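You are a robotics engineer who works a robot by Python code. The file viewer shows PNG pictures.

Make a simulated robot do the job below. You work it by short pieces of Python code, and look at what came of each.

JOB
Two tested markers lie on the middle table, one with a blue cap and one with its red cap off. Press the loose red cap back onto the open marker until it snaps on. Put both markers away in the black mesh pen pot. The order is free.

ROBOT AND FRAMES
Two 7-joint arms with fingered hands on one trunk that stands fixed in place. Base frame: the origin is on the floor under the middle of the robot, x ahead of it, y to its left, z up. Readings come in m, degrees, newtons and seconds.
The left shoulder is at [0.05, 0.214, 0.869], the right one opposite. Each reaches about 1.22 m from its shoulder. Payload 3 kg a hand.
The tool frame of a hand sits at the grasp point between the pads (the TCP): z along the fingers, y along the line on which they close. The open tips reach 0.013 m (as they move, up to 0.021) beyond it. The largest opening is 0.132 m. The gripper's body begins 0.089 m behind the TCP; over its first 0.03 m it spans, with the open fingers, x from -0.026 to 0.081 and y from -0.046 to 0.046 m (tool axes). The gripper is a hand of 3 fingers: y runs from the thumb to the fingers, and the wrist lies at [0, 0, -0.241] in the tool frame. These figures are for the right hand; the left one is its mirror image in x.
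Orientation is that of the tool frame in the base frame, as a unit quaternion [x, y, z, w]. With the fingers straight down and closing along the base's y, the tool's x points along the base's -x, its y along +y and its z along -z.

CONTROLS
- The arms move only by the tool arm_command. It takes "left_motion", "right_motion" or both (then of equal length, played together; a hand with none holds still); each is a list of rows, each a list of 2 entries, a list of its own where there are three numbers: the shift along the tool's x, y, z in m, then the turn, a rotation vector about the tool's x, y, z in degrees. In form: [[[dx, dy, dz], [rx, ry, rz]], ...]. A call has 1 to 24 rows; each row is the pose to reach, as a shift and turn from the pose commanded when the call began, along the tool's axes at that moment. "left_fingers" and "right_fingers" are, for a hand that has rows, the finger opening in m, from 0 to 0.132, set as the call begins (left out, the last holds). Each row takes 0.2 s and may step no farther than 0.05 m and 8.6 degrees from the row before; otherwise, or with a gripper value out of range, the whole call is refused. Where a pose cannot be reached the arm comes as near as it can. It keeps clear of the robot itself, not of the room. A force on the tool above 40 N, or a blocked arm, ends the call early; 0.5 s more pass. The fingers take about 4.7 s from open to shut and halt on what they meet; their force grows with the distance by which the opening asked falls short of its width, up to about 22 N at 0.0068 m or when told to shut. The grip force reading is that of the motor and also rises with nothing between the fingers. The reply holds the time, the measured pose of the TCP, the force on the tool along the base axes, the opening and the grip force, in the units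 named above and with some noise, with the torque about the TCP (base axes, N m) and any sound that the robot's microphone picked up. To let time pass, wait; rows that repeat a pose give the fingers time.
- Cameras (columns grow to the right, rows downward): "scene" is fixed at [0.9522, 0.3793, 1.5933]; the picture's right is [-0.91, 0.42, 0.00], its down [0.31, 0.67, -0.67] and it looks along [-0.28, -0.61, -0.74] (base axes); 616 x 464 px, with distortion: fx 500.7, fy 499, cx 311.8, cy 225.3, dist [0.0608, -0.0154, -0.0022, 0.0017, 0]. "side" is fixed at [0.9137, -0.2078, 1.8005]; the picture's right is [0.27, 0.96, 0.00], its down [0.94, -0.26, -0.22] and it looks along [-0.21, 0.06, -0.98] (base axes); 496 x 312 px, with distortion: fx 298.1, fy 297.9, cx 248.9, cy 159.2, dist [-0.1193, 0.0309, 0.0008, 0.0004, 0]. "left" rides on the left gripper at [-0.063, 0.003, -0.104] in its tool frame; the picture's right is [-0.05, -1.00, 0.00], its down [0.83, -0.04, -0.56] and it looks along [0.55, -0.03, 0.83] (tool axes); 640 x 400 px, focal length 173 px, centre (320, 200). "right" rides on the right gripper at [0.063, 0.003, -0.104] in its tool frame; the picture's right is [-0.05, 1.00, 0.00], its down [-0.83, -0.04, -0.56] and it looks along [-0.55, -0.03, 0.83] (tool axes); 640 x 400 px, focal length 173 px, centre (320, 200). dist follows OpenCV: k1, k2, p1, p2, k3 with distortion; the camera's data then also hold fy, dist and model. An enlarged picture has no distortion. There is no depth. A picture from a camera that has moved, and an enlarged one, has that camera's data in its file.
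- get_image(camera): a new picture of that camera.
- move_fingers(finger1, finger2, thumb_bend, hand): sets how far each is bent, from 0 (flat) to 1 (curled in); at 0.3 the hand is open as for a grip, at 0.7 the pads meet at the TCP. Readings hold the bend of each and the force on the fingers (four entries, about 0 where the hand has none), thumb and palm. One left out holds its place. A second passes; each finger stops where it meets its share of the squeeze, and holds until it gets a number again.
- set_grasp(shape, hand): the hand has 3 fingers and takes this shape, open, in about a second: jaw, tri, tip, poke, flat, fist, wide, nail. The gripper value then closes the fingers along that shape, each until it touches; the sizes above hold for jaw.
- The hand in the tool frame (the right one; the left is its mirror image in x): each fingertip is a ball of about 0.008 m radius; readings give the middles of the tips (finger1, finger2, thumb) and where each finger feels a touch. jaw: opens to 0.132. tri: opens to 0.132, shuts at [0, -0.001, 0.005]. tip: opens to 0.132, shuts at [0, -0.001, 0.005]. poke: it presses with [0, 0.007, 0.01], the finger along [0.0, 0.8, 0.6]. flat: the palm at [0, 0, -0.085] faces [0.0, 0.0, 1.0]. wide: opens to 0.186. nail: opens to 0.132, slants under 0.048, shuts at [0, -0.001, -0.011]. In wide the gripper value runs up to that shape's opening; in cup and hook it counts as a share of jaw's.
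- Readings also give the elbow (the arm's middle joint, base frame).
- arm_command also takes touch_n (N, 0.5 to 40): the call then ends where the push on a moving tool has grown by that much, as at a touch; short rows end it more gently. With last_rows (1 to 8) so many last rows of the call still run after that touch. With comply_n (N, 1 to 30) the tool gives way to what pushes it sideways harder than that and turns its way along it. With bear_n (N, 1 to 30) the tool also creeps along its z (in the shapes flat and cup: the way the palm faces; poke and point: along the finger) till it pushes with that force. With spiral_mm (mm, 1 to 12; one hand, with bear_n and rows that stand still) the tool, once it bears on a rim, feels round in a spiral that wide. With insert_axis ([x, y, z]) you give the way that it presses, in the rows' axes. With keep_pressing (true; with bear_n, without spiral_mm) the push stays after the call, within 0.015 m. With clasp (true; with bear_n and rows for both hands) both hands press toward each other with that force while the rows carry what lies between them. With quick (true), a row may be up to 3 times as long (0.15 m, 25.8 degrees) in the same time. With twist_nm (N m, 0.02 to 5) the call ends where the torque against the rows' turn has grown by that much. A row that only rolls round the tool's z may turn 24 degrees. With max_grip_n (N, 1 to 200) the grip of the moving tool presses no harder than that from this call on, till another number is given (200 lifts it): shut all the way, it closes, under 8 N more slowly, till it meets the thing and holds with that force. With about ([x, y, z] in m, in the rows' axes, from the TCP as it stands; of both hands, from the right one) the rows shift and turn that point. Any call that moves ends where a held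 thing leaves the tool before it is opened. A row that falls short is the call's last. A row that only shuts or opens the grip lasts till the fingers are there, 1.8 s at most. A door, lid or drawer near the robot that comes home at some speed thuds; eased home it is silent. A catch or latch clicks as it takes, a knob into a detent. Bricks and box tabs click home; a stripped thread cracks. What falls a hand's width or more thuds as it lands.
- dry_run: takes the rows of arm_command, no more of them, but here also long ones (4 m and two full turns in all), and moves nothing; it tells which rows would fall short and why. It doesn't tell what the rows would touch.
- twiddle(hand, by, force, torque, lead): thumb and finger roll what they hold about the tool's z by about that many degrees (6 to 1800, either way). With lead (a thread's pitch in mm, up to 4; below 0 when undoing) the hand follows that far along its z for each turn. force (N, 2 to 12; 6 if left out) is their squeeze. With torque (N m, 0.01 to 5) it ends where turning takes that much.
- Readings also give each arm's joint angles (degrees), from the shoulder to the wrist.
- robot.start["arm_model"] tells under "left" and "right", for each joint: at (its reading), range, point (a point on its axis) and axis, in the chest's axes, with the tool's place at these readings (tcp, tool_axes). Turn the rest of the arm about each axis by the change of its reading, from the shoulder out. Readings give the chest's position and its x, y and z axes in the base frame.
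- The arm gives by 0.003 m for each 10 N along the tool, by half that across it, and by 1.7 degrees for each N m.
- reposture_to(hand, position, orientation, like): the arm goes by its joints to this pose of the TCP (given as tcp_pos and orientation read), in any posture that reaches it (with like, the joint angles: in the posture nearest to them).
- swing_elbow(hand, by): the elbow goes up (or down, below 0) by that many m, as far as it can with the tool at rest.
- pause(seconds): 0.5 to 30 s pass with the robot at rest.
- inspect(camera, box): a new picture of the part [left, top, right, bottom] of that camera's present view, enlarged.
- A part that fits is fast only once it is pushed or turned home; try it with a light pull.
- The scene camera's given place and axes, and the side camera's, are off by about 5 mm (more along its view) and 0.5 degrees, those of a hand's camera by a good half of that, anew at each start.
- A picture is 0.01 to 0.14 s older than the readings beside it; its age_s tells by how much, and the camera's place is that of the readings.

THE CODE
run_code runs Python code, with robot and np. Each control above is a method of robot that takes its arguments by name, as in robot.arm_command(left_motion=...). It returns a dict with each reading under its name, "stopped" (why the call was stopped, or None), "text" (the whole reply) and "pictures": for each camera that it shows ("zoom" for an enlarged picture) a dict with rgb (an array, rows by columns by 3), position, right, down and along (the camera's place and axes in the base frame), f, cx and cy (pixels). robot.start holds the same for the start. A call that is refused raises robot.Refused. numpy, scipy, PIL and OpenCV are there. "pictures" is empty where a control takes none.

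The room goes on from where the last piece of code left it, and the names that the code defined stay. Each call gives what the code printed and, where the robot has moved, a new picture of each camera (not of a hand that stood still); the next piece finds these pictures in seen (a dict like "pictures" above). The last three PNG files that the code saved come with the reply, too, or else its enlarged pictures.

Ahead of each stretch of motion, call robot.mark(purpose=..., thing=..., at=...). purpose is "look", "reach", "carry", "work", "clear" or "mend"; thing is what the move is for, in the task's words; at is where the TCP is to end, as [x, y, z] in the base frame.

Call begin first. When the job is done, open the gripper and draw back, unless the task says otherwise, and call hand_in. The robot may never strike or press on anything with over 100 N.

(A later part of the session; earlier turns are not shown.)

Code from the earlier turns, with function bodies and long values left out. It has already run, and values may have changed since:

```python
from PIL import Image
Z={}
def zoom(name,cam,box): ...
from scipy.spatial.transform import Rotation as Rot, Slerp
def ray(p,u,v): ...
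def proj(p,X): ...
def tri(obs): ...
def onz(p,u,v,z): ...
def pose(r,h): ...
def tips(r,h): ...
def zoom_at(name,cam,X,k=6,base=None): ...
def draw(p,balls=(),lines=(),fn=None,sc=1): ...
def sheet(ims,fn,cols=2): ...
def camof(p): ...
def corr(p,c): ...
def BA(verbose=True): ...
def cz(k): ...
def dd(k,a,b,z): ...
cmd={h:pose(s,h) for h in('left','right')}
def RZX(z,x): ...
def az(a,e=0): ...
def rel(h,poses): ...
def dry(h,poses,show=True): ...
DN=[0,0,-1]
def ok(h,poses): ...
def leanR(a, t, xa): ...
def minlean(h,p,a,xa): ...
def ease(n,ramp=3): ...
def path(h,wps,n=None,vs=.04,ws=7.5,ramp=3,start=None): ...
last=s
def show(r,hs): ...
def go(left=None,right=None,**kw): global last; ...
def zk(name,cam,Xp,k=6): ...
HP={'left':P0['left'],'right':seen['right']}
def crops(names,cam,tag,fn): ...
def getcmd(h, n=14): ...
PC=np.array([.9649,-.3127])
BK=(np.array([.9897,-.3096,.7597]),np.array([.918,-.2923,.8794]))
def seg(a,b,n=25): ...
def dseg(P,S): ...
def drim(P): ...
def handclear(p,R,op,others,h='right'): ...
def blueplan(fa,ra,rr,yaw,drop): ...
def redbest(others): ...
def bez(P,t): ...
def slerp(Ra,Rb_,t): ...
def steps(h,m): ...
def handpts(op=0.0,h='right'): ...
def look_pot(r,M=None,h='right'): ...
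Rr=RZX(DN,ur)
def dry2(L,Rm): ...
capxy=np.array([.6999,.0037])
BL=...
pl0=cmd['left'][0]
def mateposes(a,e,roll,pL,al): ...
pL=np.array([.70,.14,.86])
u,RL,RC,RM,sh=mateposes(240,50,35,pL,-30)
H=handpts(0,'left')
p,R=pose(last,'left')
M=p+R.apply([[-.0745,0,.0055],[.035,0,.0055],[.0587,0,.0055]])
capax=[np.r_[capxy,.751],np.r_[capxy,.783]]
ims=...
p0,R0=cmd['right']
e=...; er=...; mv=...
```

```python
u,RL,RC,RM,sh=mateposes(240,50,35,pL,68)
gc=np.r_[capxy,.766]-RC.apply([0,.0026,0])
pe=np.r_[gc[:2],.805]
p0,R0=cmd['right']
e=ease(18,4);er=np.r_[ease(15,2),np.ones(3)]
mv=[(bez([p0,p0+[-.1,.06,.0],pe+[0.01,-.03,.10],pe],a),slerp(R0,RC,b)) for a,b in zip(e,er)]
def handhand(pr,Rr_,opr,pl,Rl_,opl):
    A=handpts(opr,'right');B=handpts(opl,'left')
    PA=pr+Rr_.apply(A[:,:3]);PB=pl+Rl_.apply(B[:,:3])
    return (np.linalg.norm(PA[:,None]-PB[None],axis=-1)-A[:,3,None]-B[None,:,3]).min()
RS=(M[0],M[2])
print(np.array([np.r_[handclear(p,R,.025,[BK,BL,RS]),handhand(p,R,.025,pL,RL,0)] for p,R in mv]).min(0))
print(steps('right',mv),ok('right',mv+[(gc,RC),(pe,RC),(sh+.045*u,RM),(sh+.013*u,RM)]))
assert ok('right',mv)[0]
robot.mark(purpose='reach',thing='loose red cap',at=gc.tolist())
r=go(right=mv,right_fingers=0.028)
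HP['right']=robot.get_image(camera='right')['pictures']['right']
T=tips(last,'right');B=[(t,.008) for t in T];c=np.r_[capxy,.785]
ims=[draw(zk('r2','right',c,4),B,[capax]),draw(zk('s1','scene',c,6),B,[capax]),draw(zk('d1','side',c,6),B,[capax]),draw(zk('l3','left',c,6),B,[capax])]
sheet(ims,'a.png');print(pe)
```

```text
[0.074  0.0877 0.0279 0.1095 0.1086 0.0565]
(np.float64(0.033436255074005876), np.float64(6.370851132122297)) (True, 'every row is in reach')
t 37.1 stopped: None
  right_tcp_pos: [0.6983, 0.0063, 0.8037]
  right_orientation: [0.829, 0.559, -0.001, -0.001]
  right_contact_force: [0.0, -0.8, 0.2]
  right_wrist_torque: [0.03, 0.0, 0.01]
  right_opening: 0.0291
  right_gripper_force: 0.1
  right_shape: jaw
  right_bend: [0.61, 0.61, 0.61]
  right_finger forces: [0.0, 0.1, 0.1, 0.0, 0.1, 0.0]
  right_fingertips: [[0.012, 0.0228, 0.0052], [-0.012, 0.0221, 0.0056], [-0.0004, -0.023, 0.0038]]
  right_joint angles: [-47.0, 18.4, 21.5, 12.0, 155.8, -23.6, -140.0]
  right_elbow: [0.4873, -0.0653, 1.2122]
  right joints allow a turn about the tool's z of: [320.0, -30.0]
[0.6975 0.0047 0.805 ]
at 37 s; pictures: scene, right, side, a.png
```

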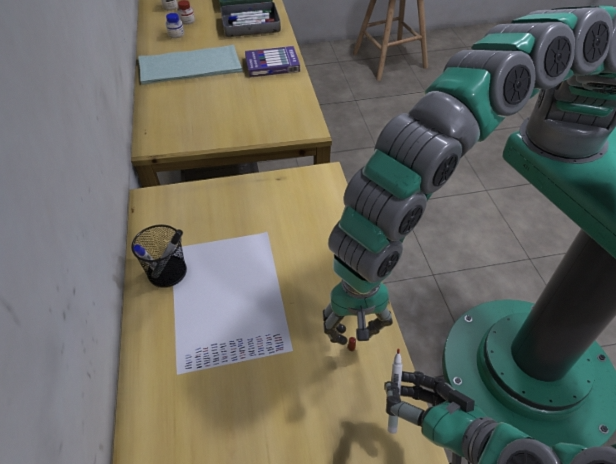

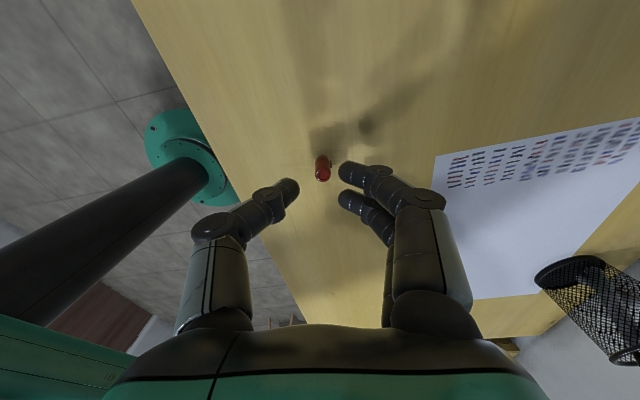

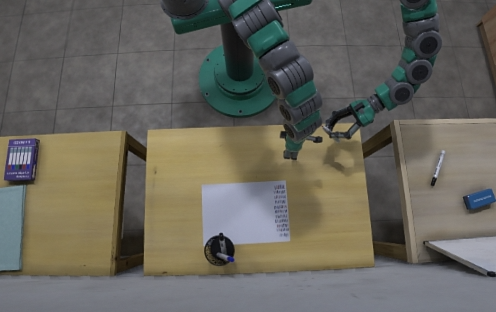

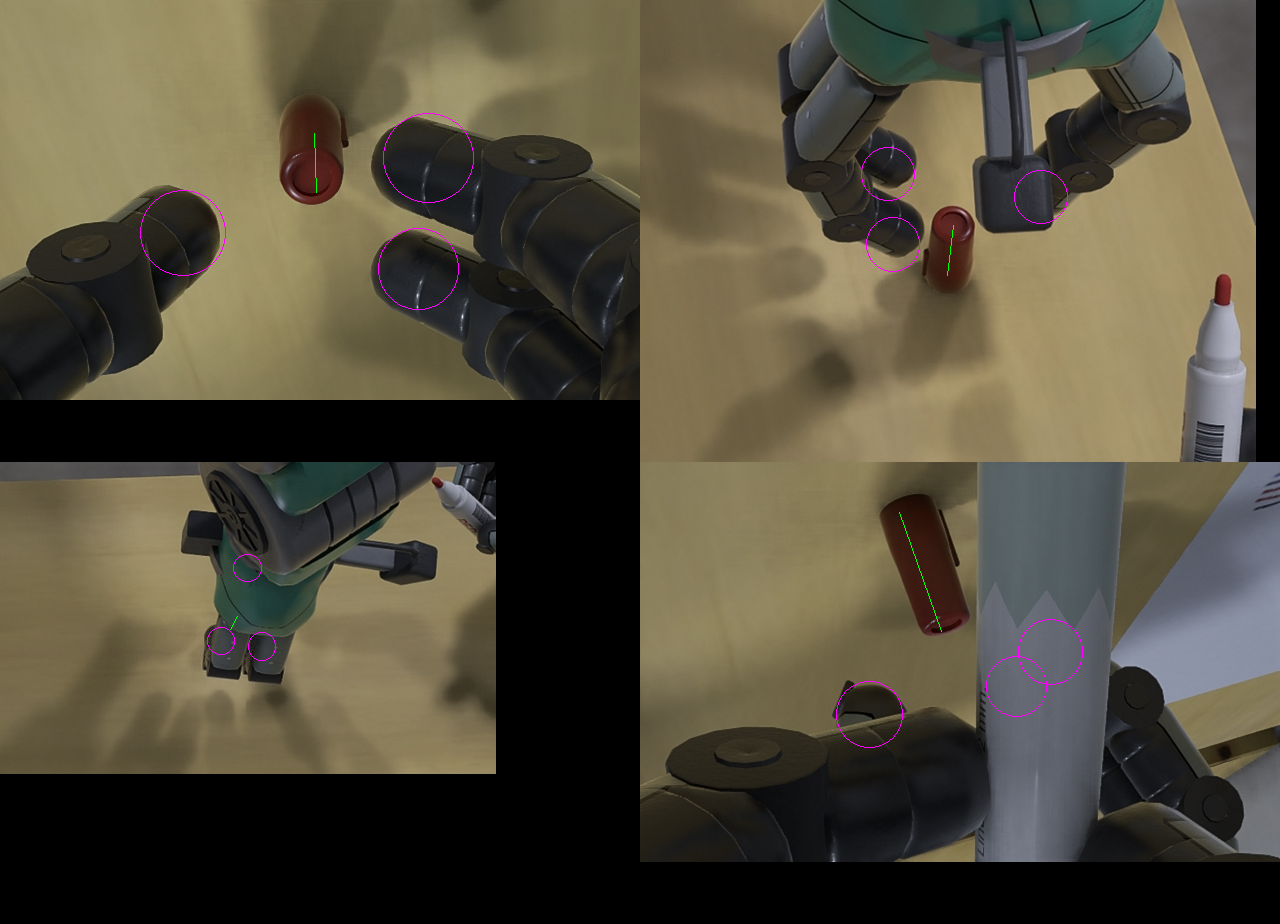

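```python
zk('d2','side',[.96,-.315,.85],6);zk('s2','scene',[.96,-.315,.83],5);zk('r3','right',[.96,-.315,.81],4)
sheet([draw(cz(k),[],[BK,BL]) for k in('d2','s2','r3')],'a.png')
print(redbest([BK,BL]))
for lean,a in((18,200),(22,200),(22,190)):
  for xa in(70,100,130):
    ud=az(a,90-lean);ft=np.array([.968,-.312,.759]);RP=RZX(-ud,az(xa))
    print(lean,a,xa,ft+.125*ud,ok('right',[(gc,RC),(pe,RC),(sh+.045*u,RM),(sh+.013*u,RM),(ft+.25*ud,RP),(ft+.125*ud,RP)]))
print(getcmd('right'))
```

```text
(0.0032, 22, 150, array([ 0.9659, -0.3352,  0.759 ]))
18 200 70 [ 0.9317 -0.3252  0.8779] (False, 'right hand would fall short: row 5, 6 (row 5: joint 5, 7 at its end (1 is at the shoulder); short by 0.208 m and 12.0 degrees; no clear posture reaches the last pose from here; it does with the tool turned by [7.0, -13.0, 0.0] degrees about the base axes)')
18 200 100 [ 0.9317 -0.3252  0.8779] (False, 'right hand would fall short: row 5, 6 (row 5: joint 5, 7 at its end (1 is at the shoulder); short by 0.299 m and 27.0 degrees; no clear posture reaches the last pose from here; it does with the tool turned by [12.0, -9.0, 3.0] degrees about the base axes)')
18 200 130 [ 0.9317 -0.3252  0.8779] (False, 'right hand would fall short: row 5, 6 (row 5: joint 7 at its end (1 is at the shoulder); short by 0.364 m and 52.0 degrees; no clear posture reaches the last pose from here; it does with the tool turned by [9.0, -12.0, 1.0] degrees about the base axes)')
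22 200 70 [ 0.924  -0.328   0.8749] (False, 'right hand would fall short: row 5, 6 (row 5: joint 5, 7 at its end (1 is at the shoulder); short by 0.17 m and 10.0 degrees; another posture of the arm reaches the last pose)')
22 200 100 [ 0.924  -0.328   0.8749] (False, 'right hand would fall short: row 5, 6 (row 5: joint 5, 7 at its end (1 is at the shoulder); short by 0.287 m and 26.0 degrees; another posture of the arm reaches the last pose)')
22 200 130 [ 0.924  -0.328   0.8749] (False, 'right hand would fall short: row 5, 6 (row 5: joint 7 at its end (1 is at the shoulder); short by 0.352 m and 49.0 degrees; another posture of the arm reaches the last pose)')
22 190 70 [ 0.9219 -0.3201  0.8749] (False, 'right hand would fall short: row 5, 6 (row 5: joint 5, 7 at its end (1 is at the shoulder); short by 0.111 m and 7.0 degrees; another posture of the arm reaches the last pose)')
22 190 100 [ 0.9219 -0.3201  0.8749] (False, 'right hand would fall short: row 5, 6 (row 5: joint 5, 7 at its end (1 is at the shoulder); short by 0.257 m and 25.0 degrees; another posture of the arm reaches the last pose)')
22 190 130 [ 0.9219 -0.3201  0.8749] (False, 'right hand would fall short: row 5, 6 (row 5: joint 7 at its end (1 is at the shoulder); short by 0.331 m and 50.0 degrees; another posture of the arm reaches the last pose)')
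[0.6969 0.006  0.8049]
at 37 s; pictures: scene, side, a.png
```

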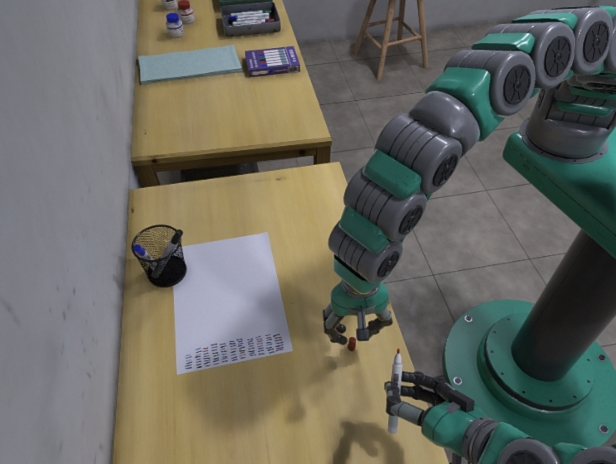

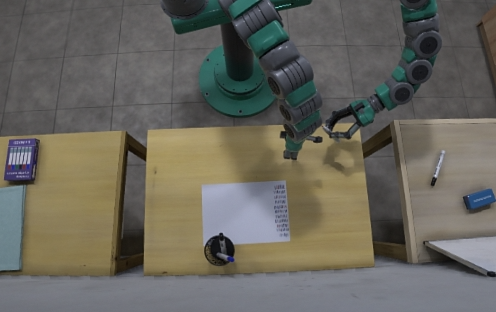

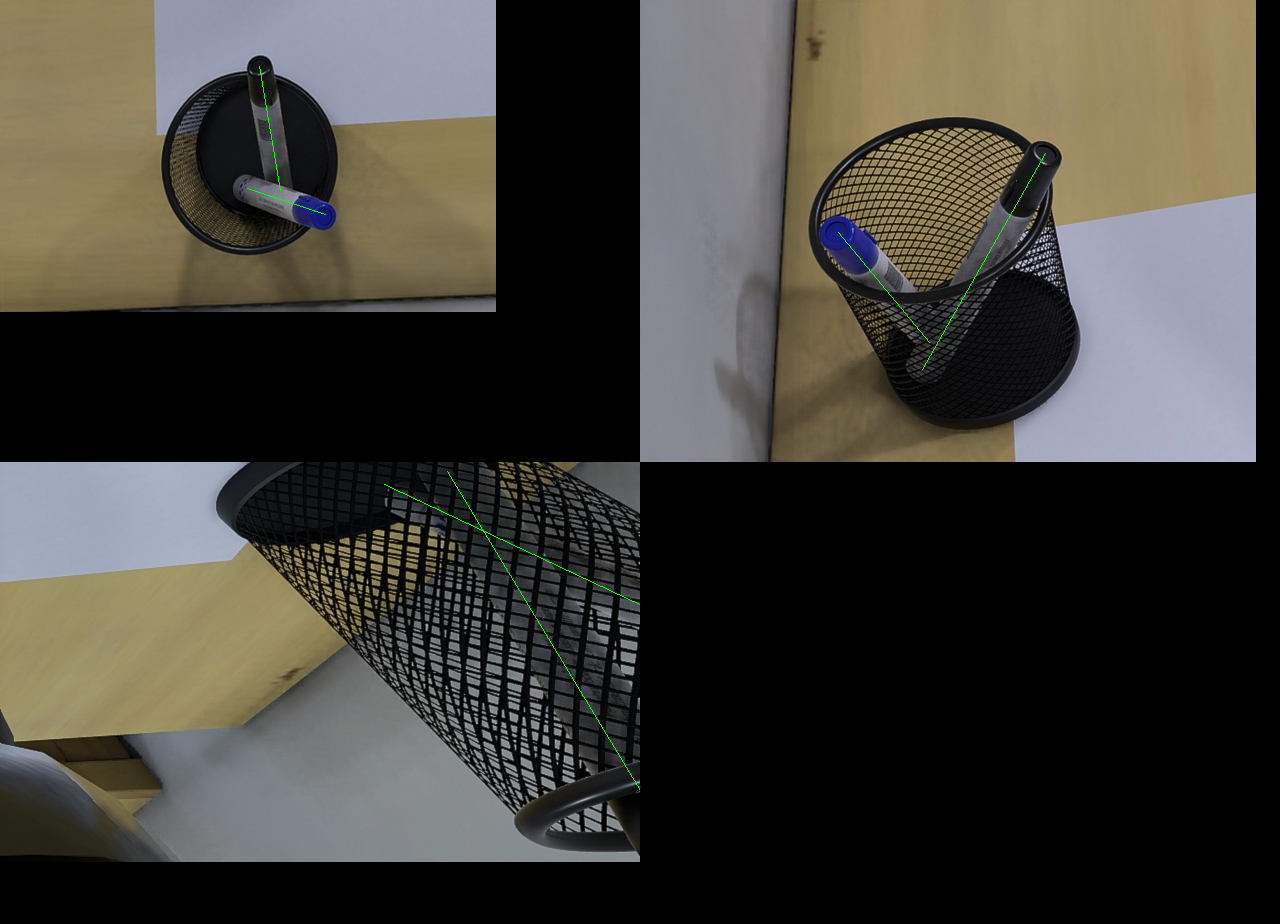

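```python
for lean,a,ft in((22,150,[.966,-.335,.759]),(22,165,[.966,-.330,.759]),(22,180,[.968,-.322,.759]),(22,200,[.968,-.312,.759])):
  for xa in(30,-30,-80):
    ud=az(a,90-lean);ft=np.array(ft);RP=RZX(-ud,az(xa))
    o=ok('right',[(gc,RC),(pe,RC),(sh+.045*u,RM),(sh+.013*u,RM),([.75,-.1,.98],slerp(RM,RP,.6)),(ft+.24*ud,RP),(ft+.125*ud,RP)])
    print(lean,a,xa,ft+.125*ud,o[1][23:])
```

```text
22 150 30 [ 0.9254 -0.3116  0.8749] hort: row 7 (row 7: joint 5 at its end (1 is at the shoulder); short by 0.068 m and 0.0 degrees; another posture of the arm reaches the last pose)
22 150 -30 [ 0.9254 -0.3116  0.8749] hort: row 7 (row 7: joint 5 at its end (1 is at the shoulder); short by 0.059 m and 0.0 degrees; another posture of the arm reaches the last pose)
22 150 -80 [ 0.9254 -0.3116  0.8749] hort: row 7 (row 7: joint 5 at its end (1 is at the shoulder); short by 0.069 m and 0.0 degrees; another posture of the arm reaches the last pose)
22 165 30 [ 0.9208 -0.3179  0.8749] hort: row 7 (row 7: joint 5 at its end (1 is at the shoulder); short by 0.107 m and 0.0 degrees; another posture of the arm reaches the last pose)
22 165 -30 [ 0.9208 -0.3179  0.8749] hort: row 7 (row 7: joint 5 at its end (1 is at the shoulder); short by 0.104 m and 0.0 degrees; another posture of the arm reaches the last pose)
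22 165 -80 [ 0.9208 -0.3179  0.8749] hort: row 7 (row 7: joint 5 at its end (1 is at the shoulder); short by 0.107 m and 0.0 degrees; another posture of the arm reaches the last pose)
22 180 30 [ 0.9212 -0.322   0.8749] hort: row 6, 7 (row 6: joint 5 at its end (1 is at the shoulder); short by 0.042 m and 3.0 degrees; another posture of the arm reaches the last pose)
22 180 -30 [ 0.9212 -0.322   0.8749] hort: row 6, 7 (row 6: joint 5 at its end (1 is at the shoulder); short by 0.03 m and 5.0 degrees; another posture of the arm reaches the last pose)
22 180 -80 [ 0.9212 -0.322   0.8749] hort: row 6, 7 (row 6: joint 5 at its end (1 is at the shoulder); short by 0.027 m and 6.0 degrees; another posture of the arm reaches the last pose)
22 200 30 [ 0.924  -0.328   0.8749] hort: row 6, 7 (row 6: joint 5 at its end (1 is at the shoulder); short by 0.116 m and 7.0 degrees; another posture of the arm reaches the last pose)
22 200 -30 [ 0.924  -0.328   0.8749] hort: row 6, 7 (row 6: joint 5 at its end (1 is at the shoulder); short by 0.102 m and 14.0 degrees; another posture of the arm reaches the last pose)
22 200 -80 [ 0.924  -0.328   0.8749] hort: row 6, 7 (row 6: joint 5 at its end (1 is at the shoulder); short by 0.091 m and 20.0 degrees; another posture of the arm reaches the last pose)
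at 37 s; pictures: scene, side
```

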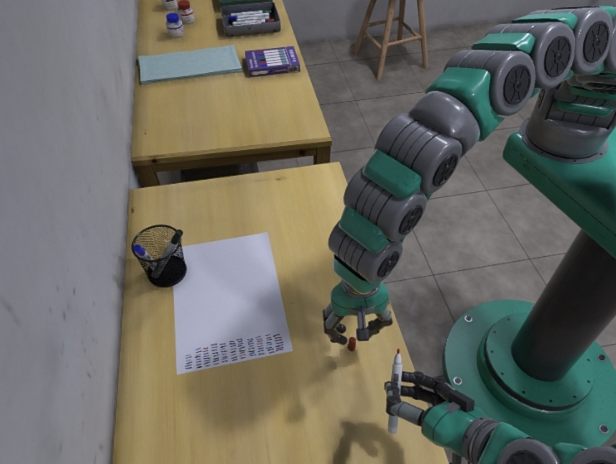

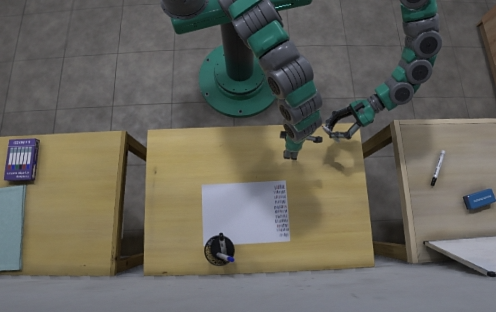

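```python
cmd['right']=(getcmd('right'),RC)
p0=cmd['right'][0]
tg=np.r_[p0[:2],.7665]+RC.apply([.0005,.0005,0])
r=go(right=path('right',[(tg,RC)],n=7,ramp=3))
def look_cap(c):
    HP['right']=robot.get_image(camera='right')['pictures']['right'];HP['left']=robot.get_image(camera='left')['pictures']['left']
    T=tips(last,'right');B=[(t,.008) for t in T]
    ims=[draw(zk('r2','right',c,4),B,[capax]),draw(zk('s1','scene',c,8),B,[capax]),draw(zk('d1','side',c,6),B,[capax]),draw(zk('l3','left',c,6),B,[capax])]
    sheet(ims,'a.png')
look_cap(np.r_[capxy,.767]);print(tg)
```

```text
t 38.8 stopped: None
  right_tcp_pos: [0.6962, 0.0057, 0.7657]
  right_orientation: [0.829, 0.559, 0.0, 0.0]
  right_contact_force: [0.7, 0.0, 0.6]
  right_wrist_torque: [-0.04, -0.01, 0.02]
  right_opening: 0.0291
  right_gripper_force: 0.0
  right_shape: jaw
  right_bend: [0.61, 0.61, 0.61]
  right_finger forces: [0.0, 0.0, 0.1, 0.1, 0.1, 0.1]
  right_fingertips: [[0.012, 0.0228, 0.0052], [-0.012, 0.0221, 0.0056], [-0.0004, -0.023, 0.0038]]
  right_joint angles: [-47.1, 19.4, 21.9, 12.4, 156.6, -22.2, -140.4]
  right_elbow: [0.4978, -0.0594, 1.1875]
  right joints allow a turn about the tool's z of: [320.0, -30.0]
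[0.6975 0.0063 0.7665]
at 39 s; pictures: scene, right, side, a.png
```

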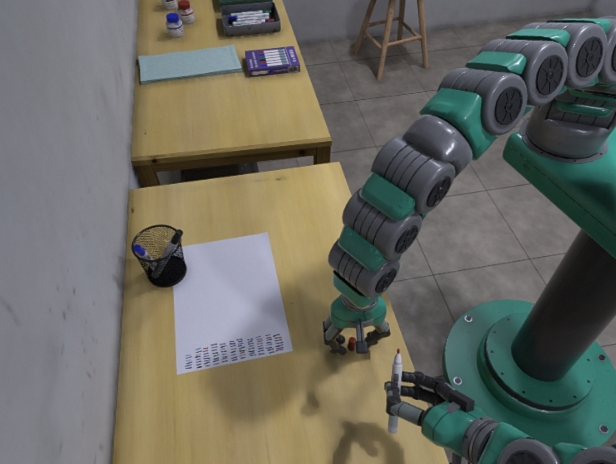

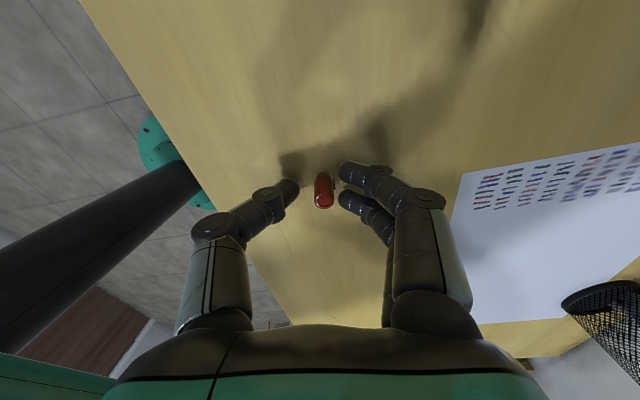

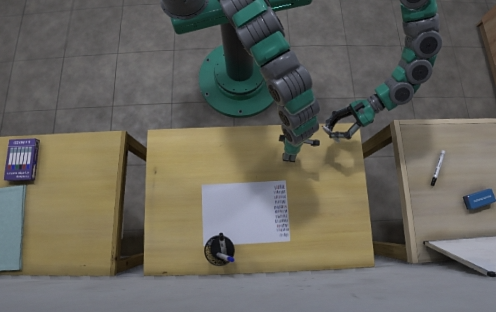

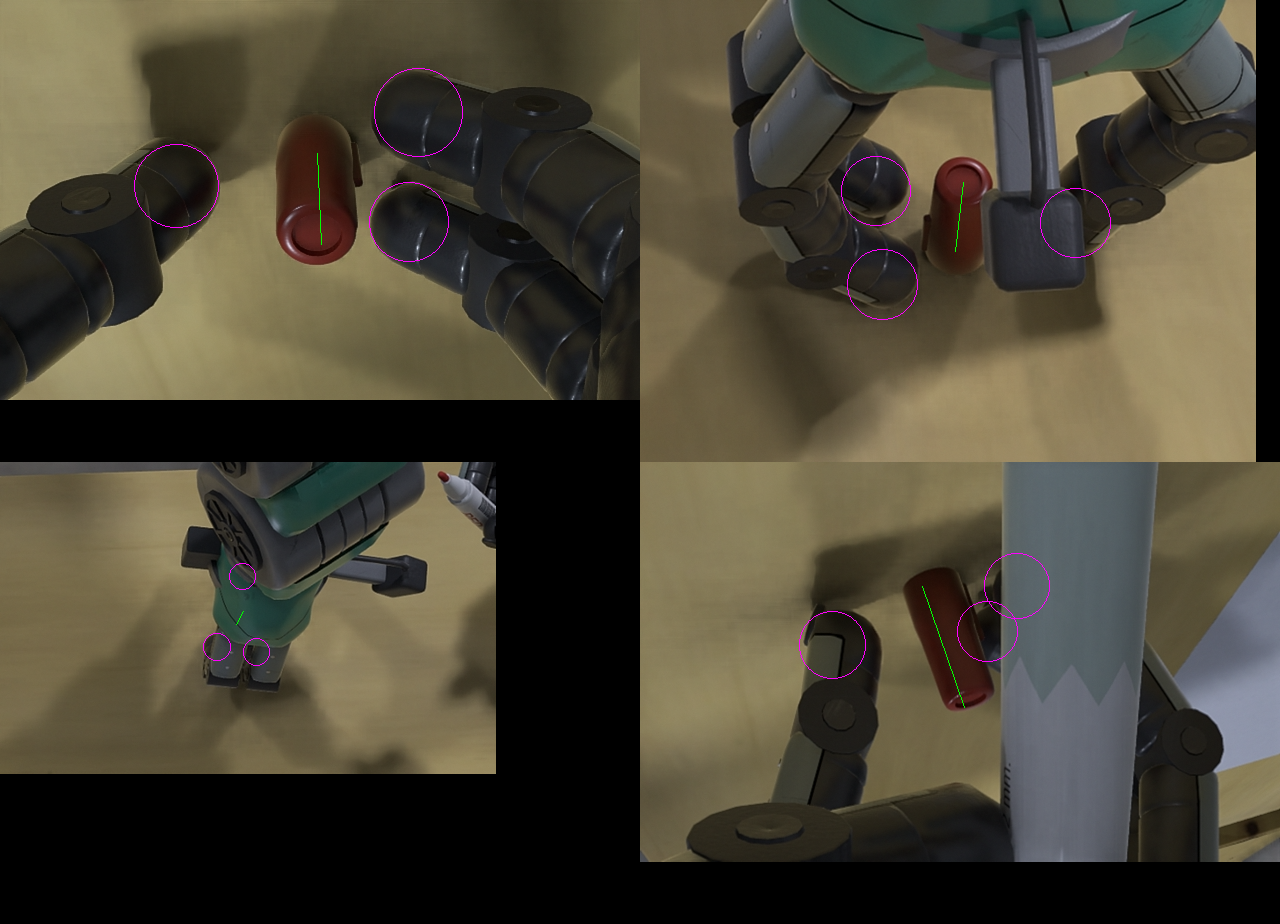

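```python
p0=cmd['right'][0]+RC.apply([0,.001,0])
r=go(right=[(p0,RC)]*2,right_fingers=0.0,max_grip_n=7)
look_cap(np.r_[capxy,.767])
```

```text
t 40.7 stopped: None
  right_tcp_pos: [0.6972, 0.0048, 0.7653]
  right_orientation: [0.829, 0.559, 0.0, -0.001]
  right_contact_force: [0.1, 0.5, -0.4]
  right_wrist_torque: [0.01, -0.02, 0.0]
  right_opening: 0.0051
  right_gripper_force: 5.4
  right_shape: jaw
  right_bend: [0.69, 0.7, 0.68]
  right_finger forces: [2.0, 2.2, 0.1, 0.0, 4.0, 0.1]
  right_fingertips: [[0.012, 0.0086, 0.0052], [-0.0119, 0.0086, 0.0054], [0.0002, -0.0121, 0.0043]]
  right_touch: [[0.0059, 0.0055, 0.005], [-0.0074, 0.0053, 0.0052], [-0.0013, -0.0052, 0.0037]]
  right_joint angles: [-47.0, 19.5, 21.9, 12.3, 156.9, -22.3, -140.6]
  right_elbow: [0.4979, -0.0601, 1.1861]
  right joints allow a turn about the tool's z of: [320.0, -30.0]
at 41 s; pictures: scene, right, side, a.png
```

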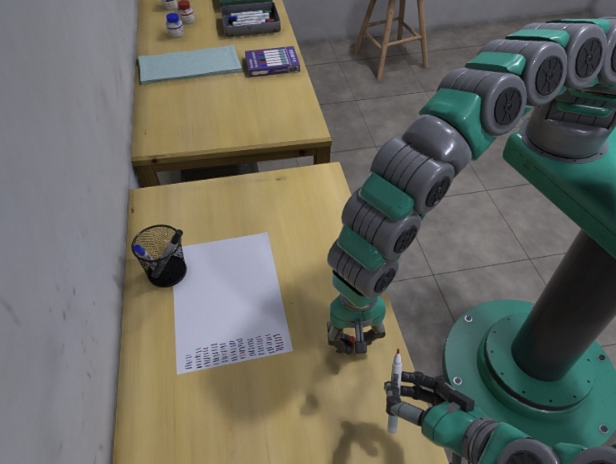

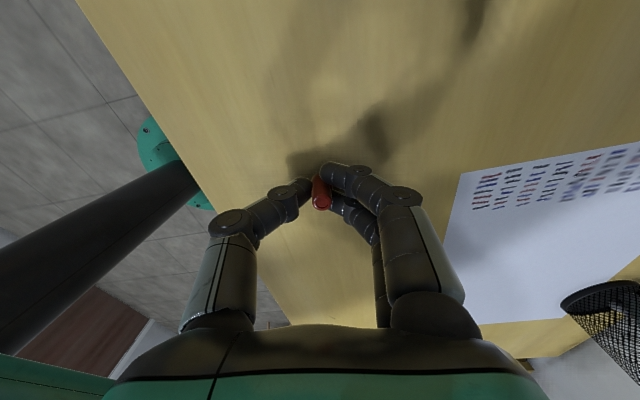

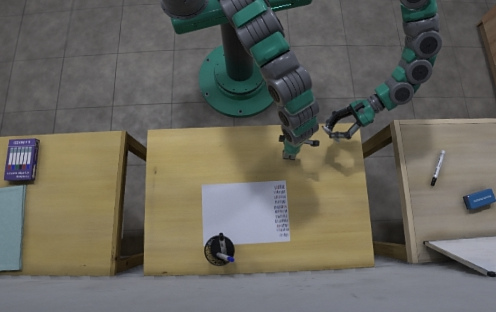

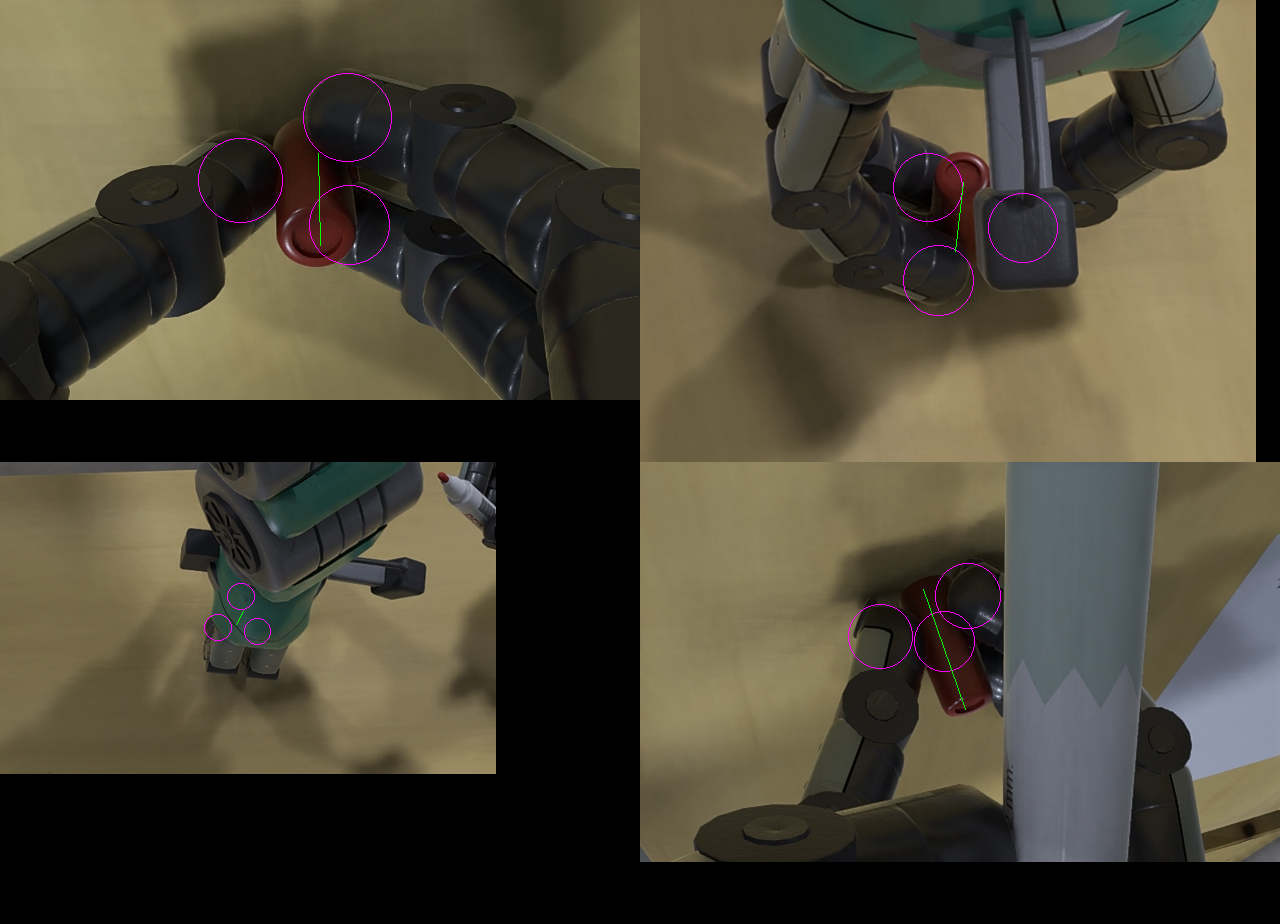

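```python
pl,Rl=pose(last,'left')
sh=pl+RL.apply([.035,0,.0055]);tipw=pl+RL.apply([.0595,0,.0055])
capm=np.array([-.0005,.002,.0145])
pm=tipw+.008*u-RM.apply(capm)
p0=cmd['right'][0]
e=ease(15,4);er=np.r_[0,0,ease(11,3),1,1]
mv=[(bez([p0,p0+[0,0,.11],pm+.06*u,pm],a),slerp(RC,RM,b)) for a,b in zip(e,er)]
cl=np.array([np.r_[handclear(p,R,0,[RS])[0],handhand(p,R,0,pL,RL,0),dseg(p+R.apply(capm),RS)] for p,R in mv]);print(cl.T,steps('right',mv),pm)
assert ok('right',mv)[0] and cl[:,:2].min()>0
robot.mark(purpose='carry',thing='loose red cap',at=pm.tolist())
r=go(right=mv)
def look_mate(ov=True):
    HP['right']=robot.get_image(camera='right')['pictures']['right'];HP['left']=robot.get_image(camera='left')['pictures']['left']
    pl,_=pose(last,'left');pr,Rr_=pose(last,'right')
    A=pl+RL.apply([[.0,0,.0055],[.1,0,.0055]]);c=pl+RL.apply([.05,0,.0055])
    B=[(pr+Rr_.apply(capm),.00725),(pr+Rr_.apply(capm-[0,0,.031]),.00625)] if ov else [];L=[A] if ov else []
    ims=[draw(zk('r2','right',c,4),B,L),draw(zk('s1','scene',c,6),B,L),draw(zk('d1','side',c,10),B,L),draw(zk('l3','left',c,6),B,L)]
    sheet(ims,'a.png')
look_mate()
```

```text
[[0.0305 0.0275 0.0258 0.0323 0.0496 0.0573 0.05   0.0401 0.0341 0.0304 0.0259 0.0202 0.0144 0.0098 0.0073]
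 [0.042  0.0452 0.0545 0.0691 0.0854 0.0826 0.0787 0.0766 0.0754 0.0734 0.0689 0.0618 0.0547 0.0491 0.046 ]
 [0.1637 0.1564 0.1449 0.1291 0.109  0.0892 0.0721 0.0585 0.048  0.0399 0.0322 0.0248 0.0177 0.0121 0.0089]] (np.float64(0.026649704640129085), np.float64(5.000000000000003)) [0.6726 0.091  0.9197]
t 44.1 stopped: None
  right_tcp_pos: [0.674, 0.0903, 0.9193]
  right_orientation: [0.78, 0.524, 0.307, -0.151]
  right_contact_force: [-0.4, 0.0, -0.4]
  right_wrist_torque: [-0.01, -0.01, -0.03]
  right_opening: 0.004
  right_gripper_force: 7.0
  right_shape: jaw
  right_bend: [0.7, 0.7, 0.68]
  right_finger forces: [3.0, 3.3, 0.0, 0.1, 6.1, 0.1]
  right_fingertips: [[0.012, 0.0086, 0.0052], [-0.0119, 0.0086, 0.0054], [0.0008, -0.0109, 0.0035]]
  right_touch: [[0.0065, 0.005, 0.0044], [-0.0068, 0.0047, 0.005], [-0.0009, -0.0051, 0.0041]]
  right_joint angles: [-42.4, 8.4, 32.3, 21.9, 142.1, -10.0, -135.9]
  right_elbow: [0.4176, -0.2172, 1.2549]
  right joints allow a turn about the tool's z of: [320.0, -40.0]
at 44 s; pictures: scene, right, side, a.png
```

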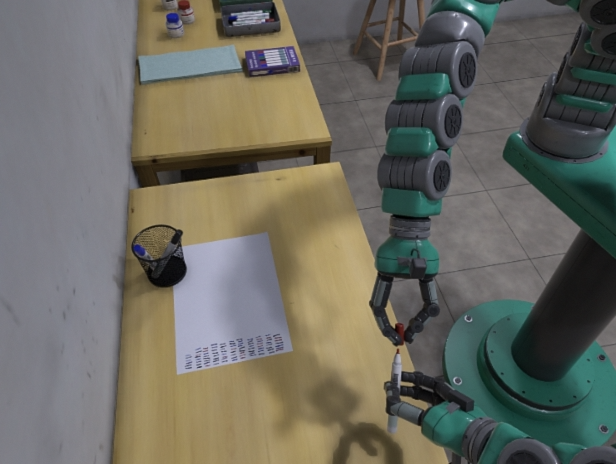

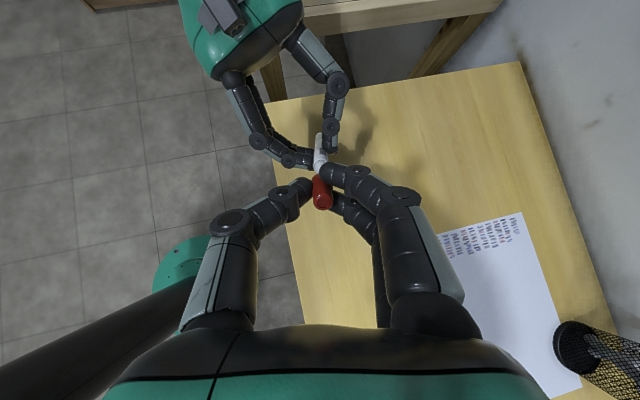

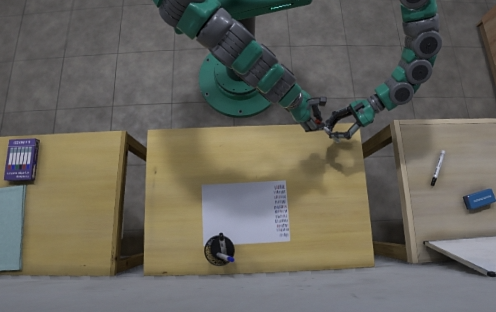

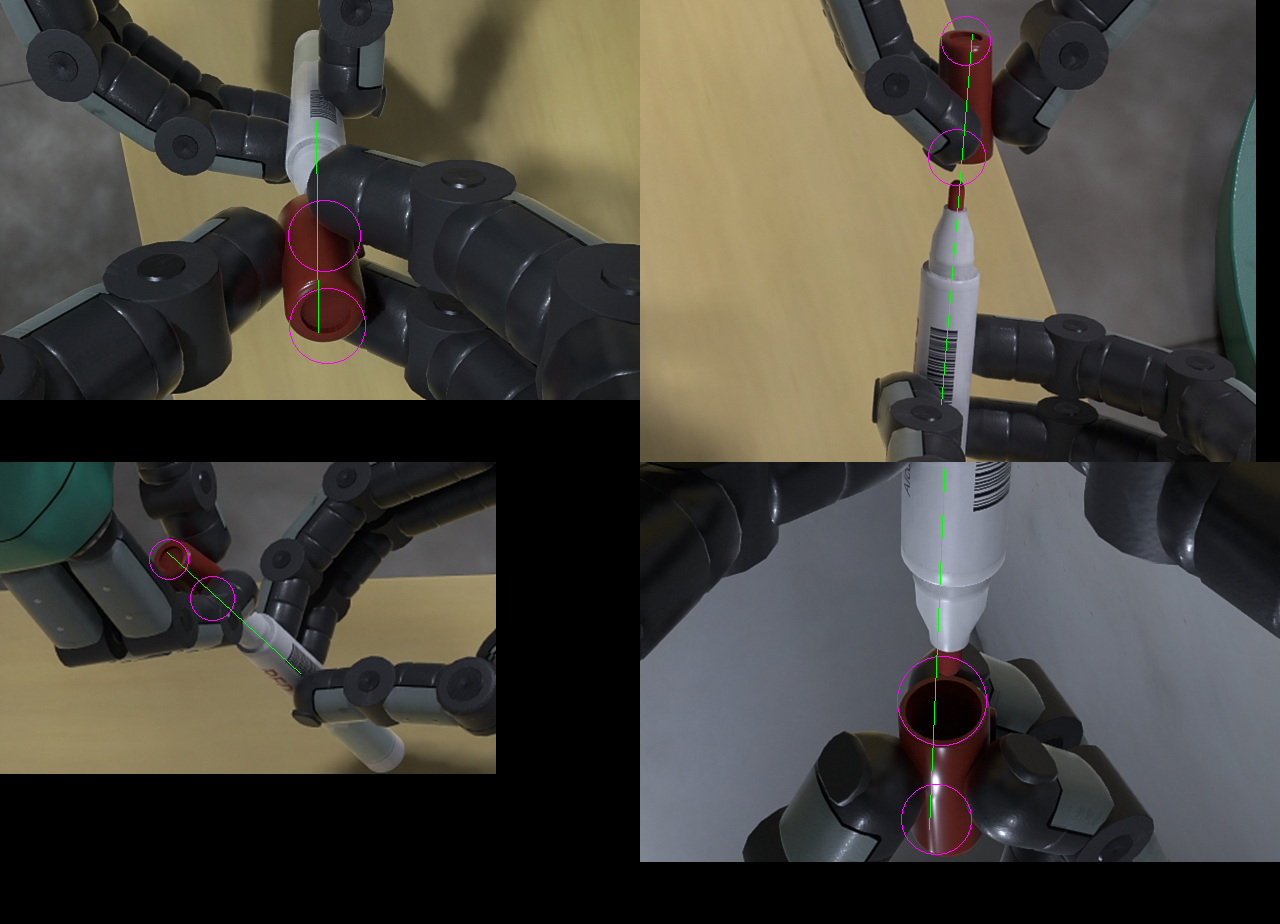

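```python
c=tipw+.005*u
zk('s1','scene',c,9);zk('d1','side',c,14);zk('l3','left',c,7);zk('r2','right',c,6)
def enh(k,sc=2,g=.6):
    a=(255*(Z[k]['rgb']/255.)**g).astype(np.uint8);im=Image.fromarray(a);return im.resize((im.width*sc,im.height*sc),Image.LANCZOS)
enh('s1').save('a.png');enh('d1').save('b.png');enh('l3').save('c.png')
```

```text
at 44 s; pictures: a.png, b.png, c.png
```

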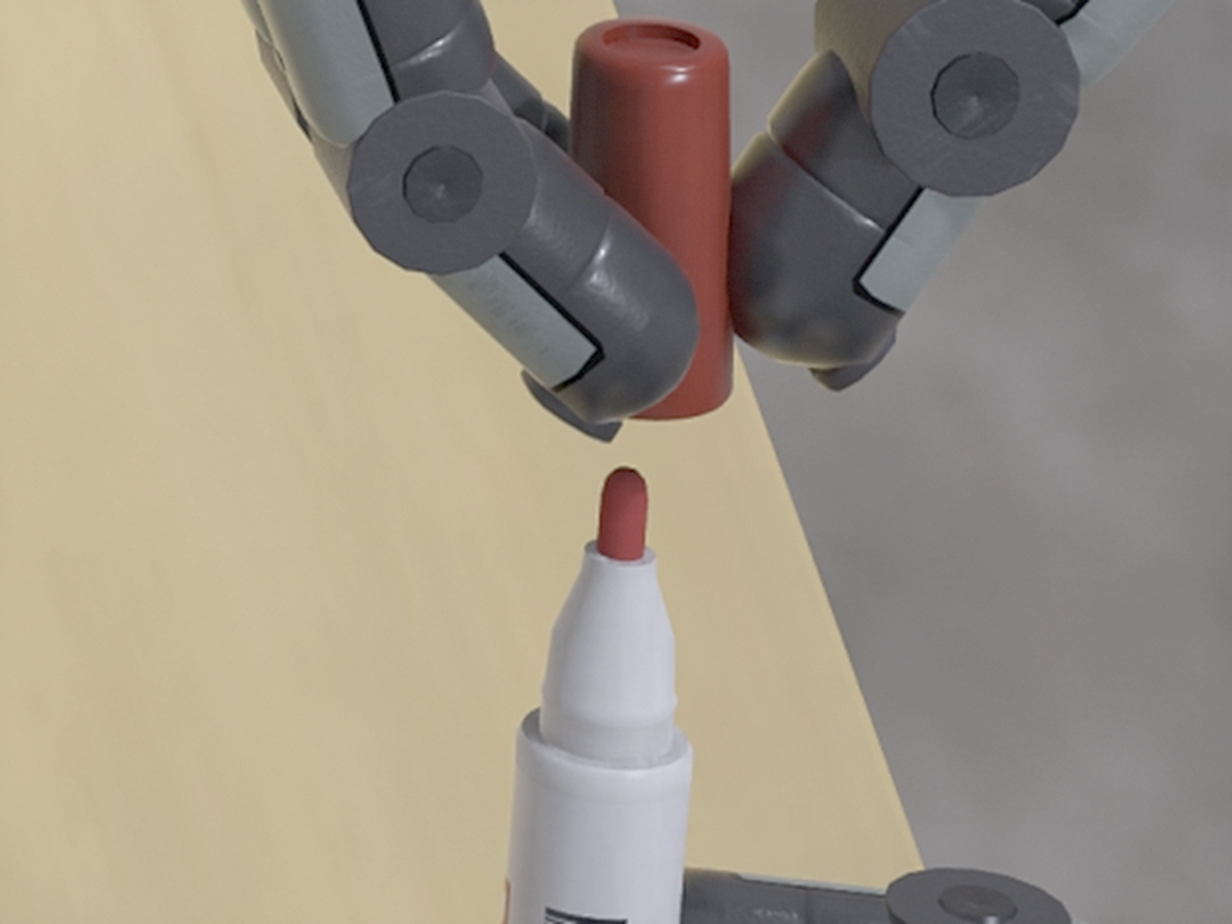

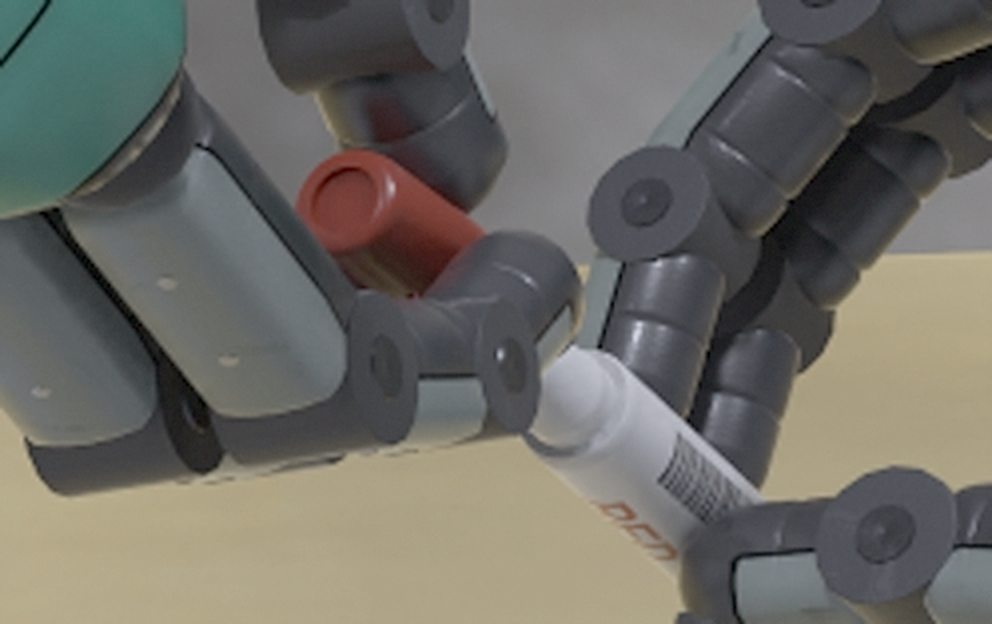

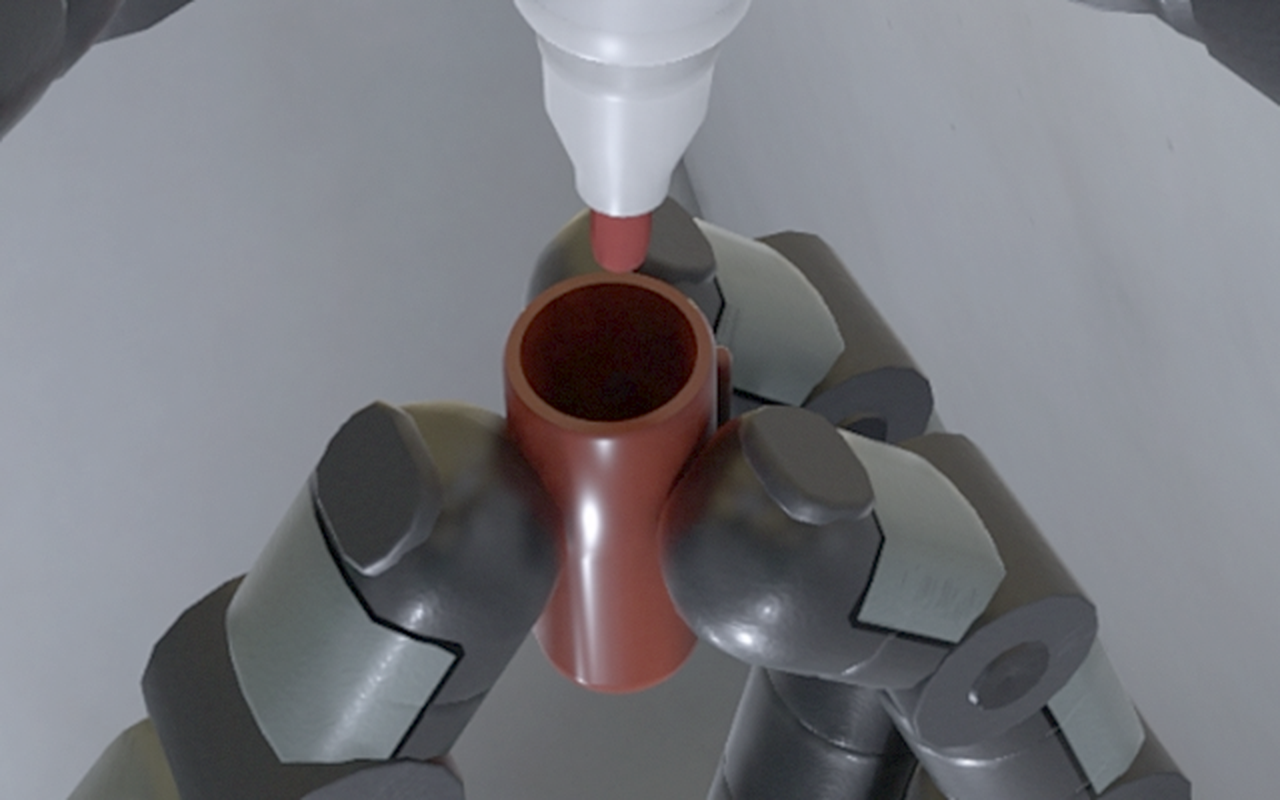

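```python
def t2(o): return tri([(cz(k),(a+.5)/2-.5,(b+.5)/2-.5) for k,a,b in o])
pr,Rr_=pose(last,'right')
Q={}
for n,o in{'top_sl':[('s1',651,41),('l3',617,615)],'top_sd':[('s1',651,41),('d1',344,201)],'top_all':[('s1',651,41),('d1',344,201),('l3',617,615)],'mouth':[('s1',648,391),('l3',610,353)],'nib':[('s1',624,488),('l3',619,245)],'cone':[('s1',620,551),('l3',623,183)],'sh_sd':[('s1',605,738),('d1',578,400)],'sh_sl':[('s1',605,738),('l3',634,-20)]}.items():
    Q[n],e=t2(o);print(n,1000*RM.inv().apply(Q[n]-pr),e)
print('model sh',1000*RM.inv().apply(sh-pr))
for k in('s1','d1','l3','r2'):
    d=RM.inv().apply(Z[k]['position']-pr);print(k,d/np.linalg.norm(d))
ims=[draw(zk('r2','right',pr,6),[(Q['top_all'],.006),(Q['mouth'],.0073)])]
enh('r2').save('a.png');ims[0].save('b.png')
```

```text
top_sl [  0.4859   3.0926 -17.683 ] [0.7, 0.7]
top_sd [  1.2782   2.7153 -18.1757] [0.0, 0.0]
top_all [  0.771    2.892  -17.6619] [0.5, 0.5, 0.9]
mouth [ 0.8602  1.0482 13.3043] [0.8, 0.8]
nib [-0.327   2.0197 22.4891] [0.7, 0.7]
cone [-0.359   2.0032 28.225 ] [0.8, 0.8]
sh_sd [ 1.3056  1.4698 43.9259] [0.3, 0.3]
sh_sl [-0.707   2.0411 45.4128] [1.0, 1.0]
model sh [-0.1678  0.456  46.6271]
s1 [ 0.9065  0.2515 -0.3392]
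d1 [ 0.423   0.4343 -0.7952]
l3 [ 0.5294 -0.2857  0.7988]
r2 [ 0.5265  0.0241 -0.8499]
at 44 s; pictures: a.png, b.png
```

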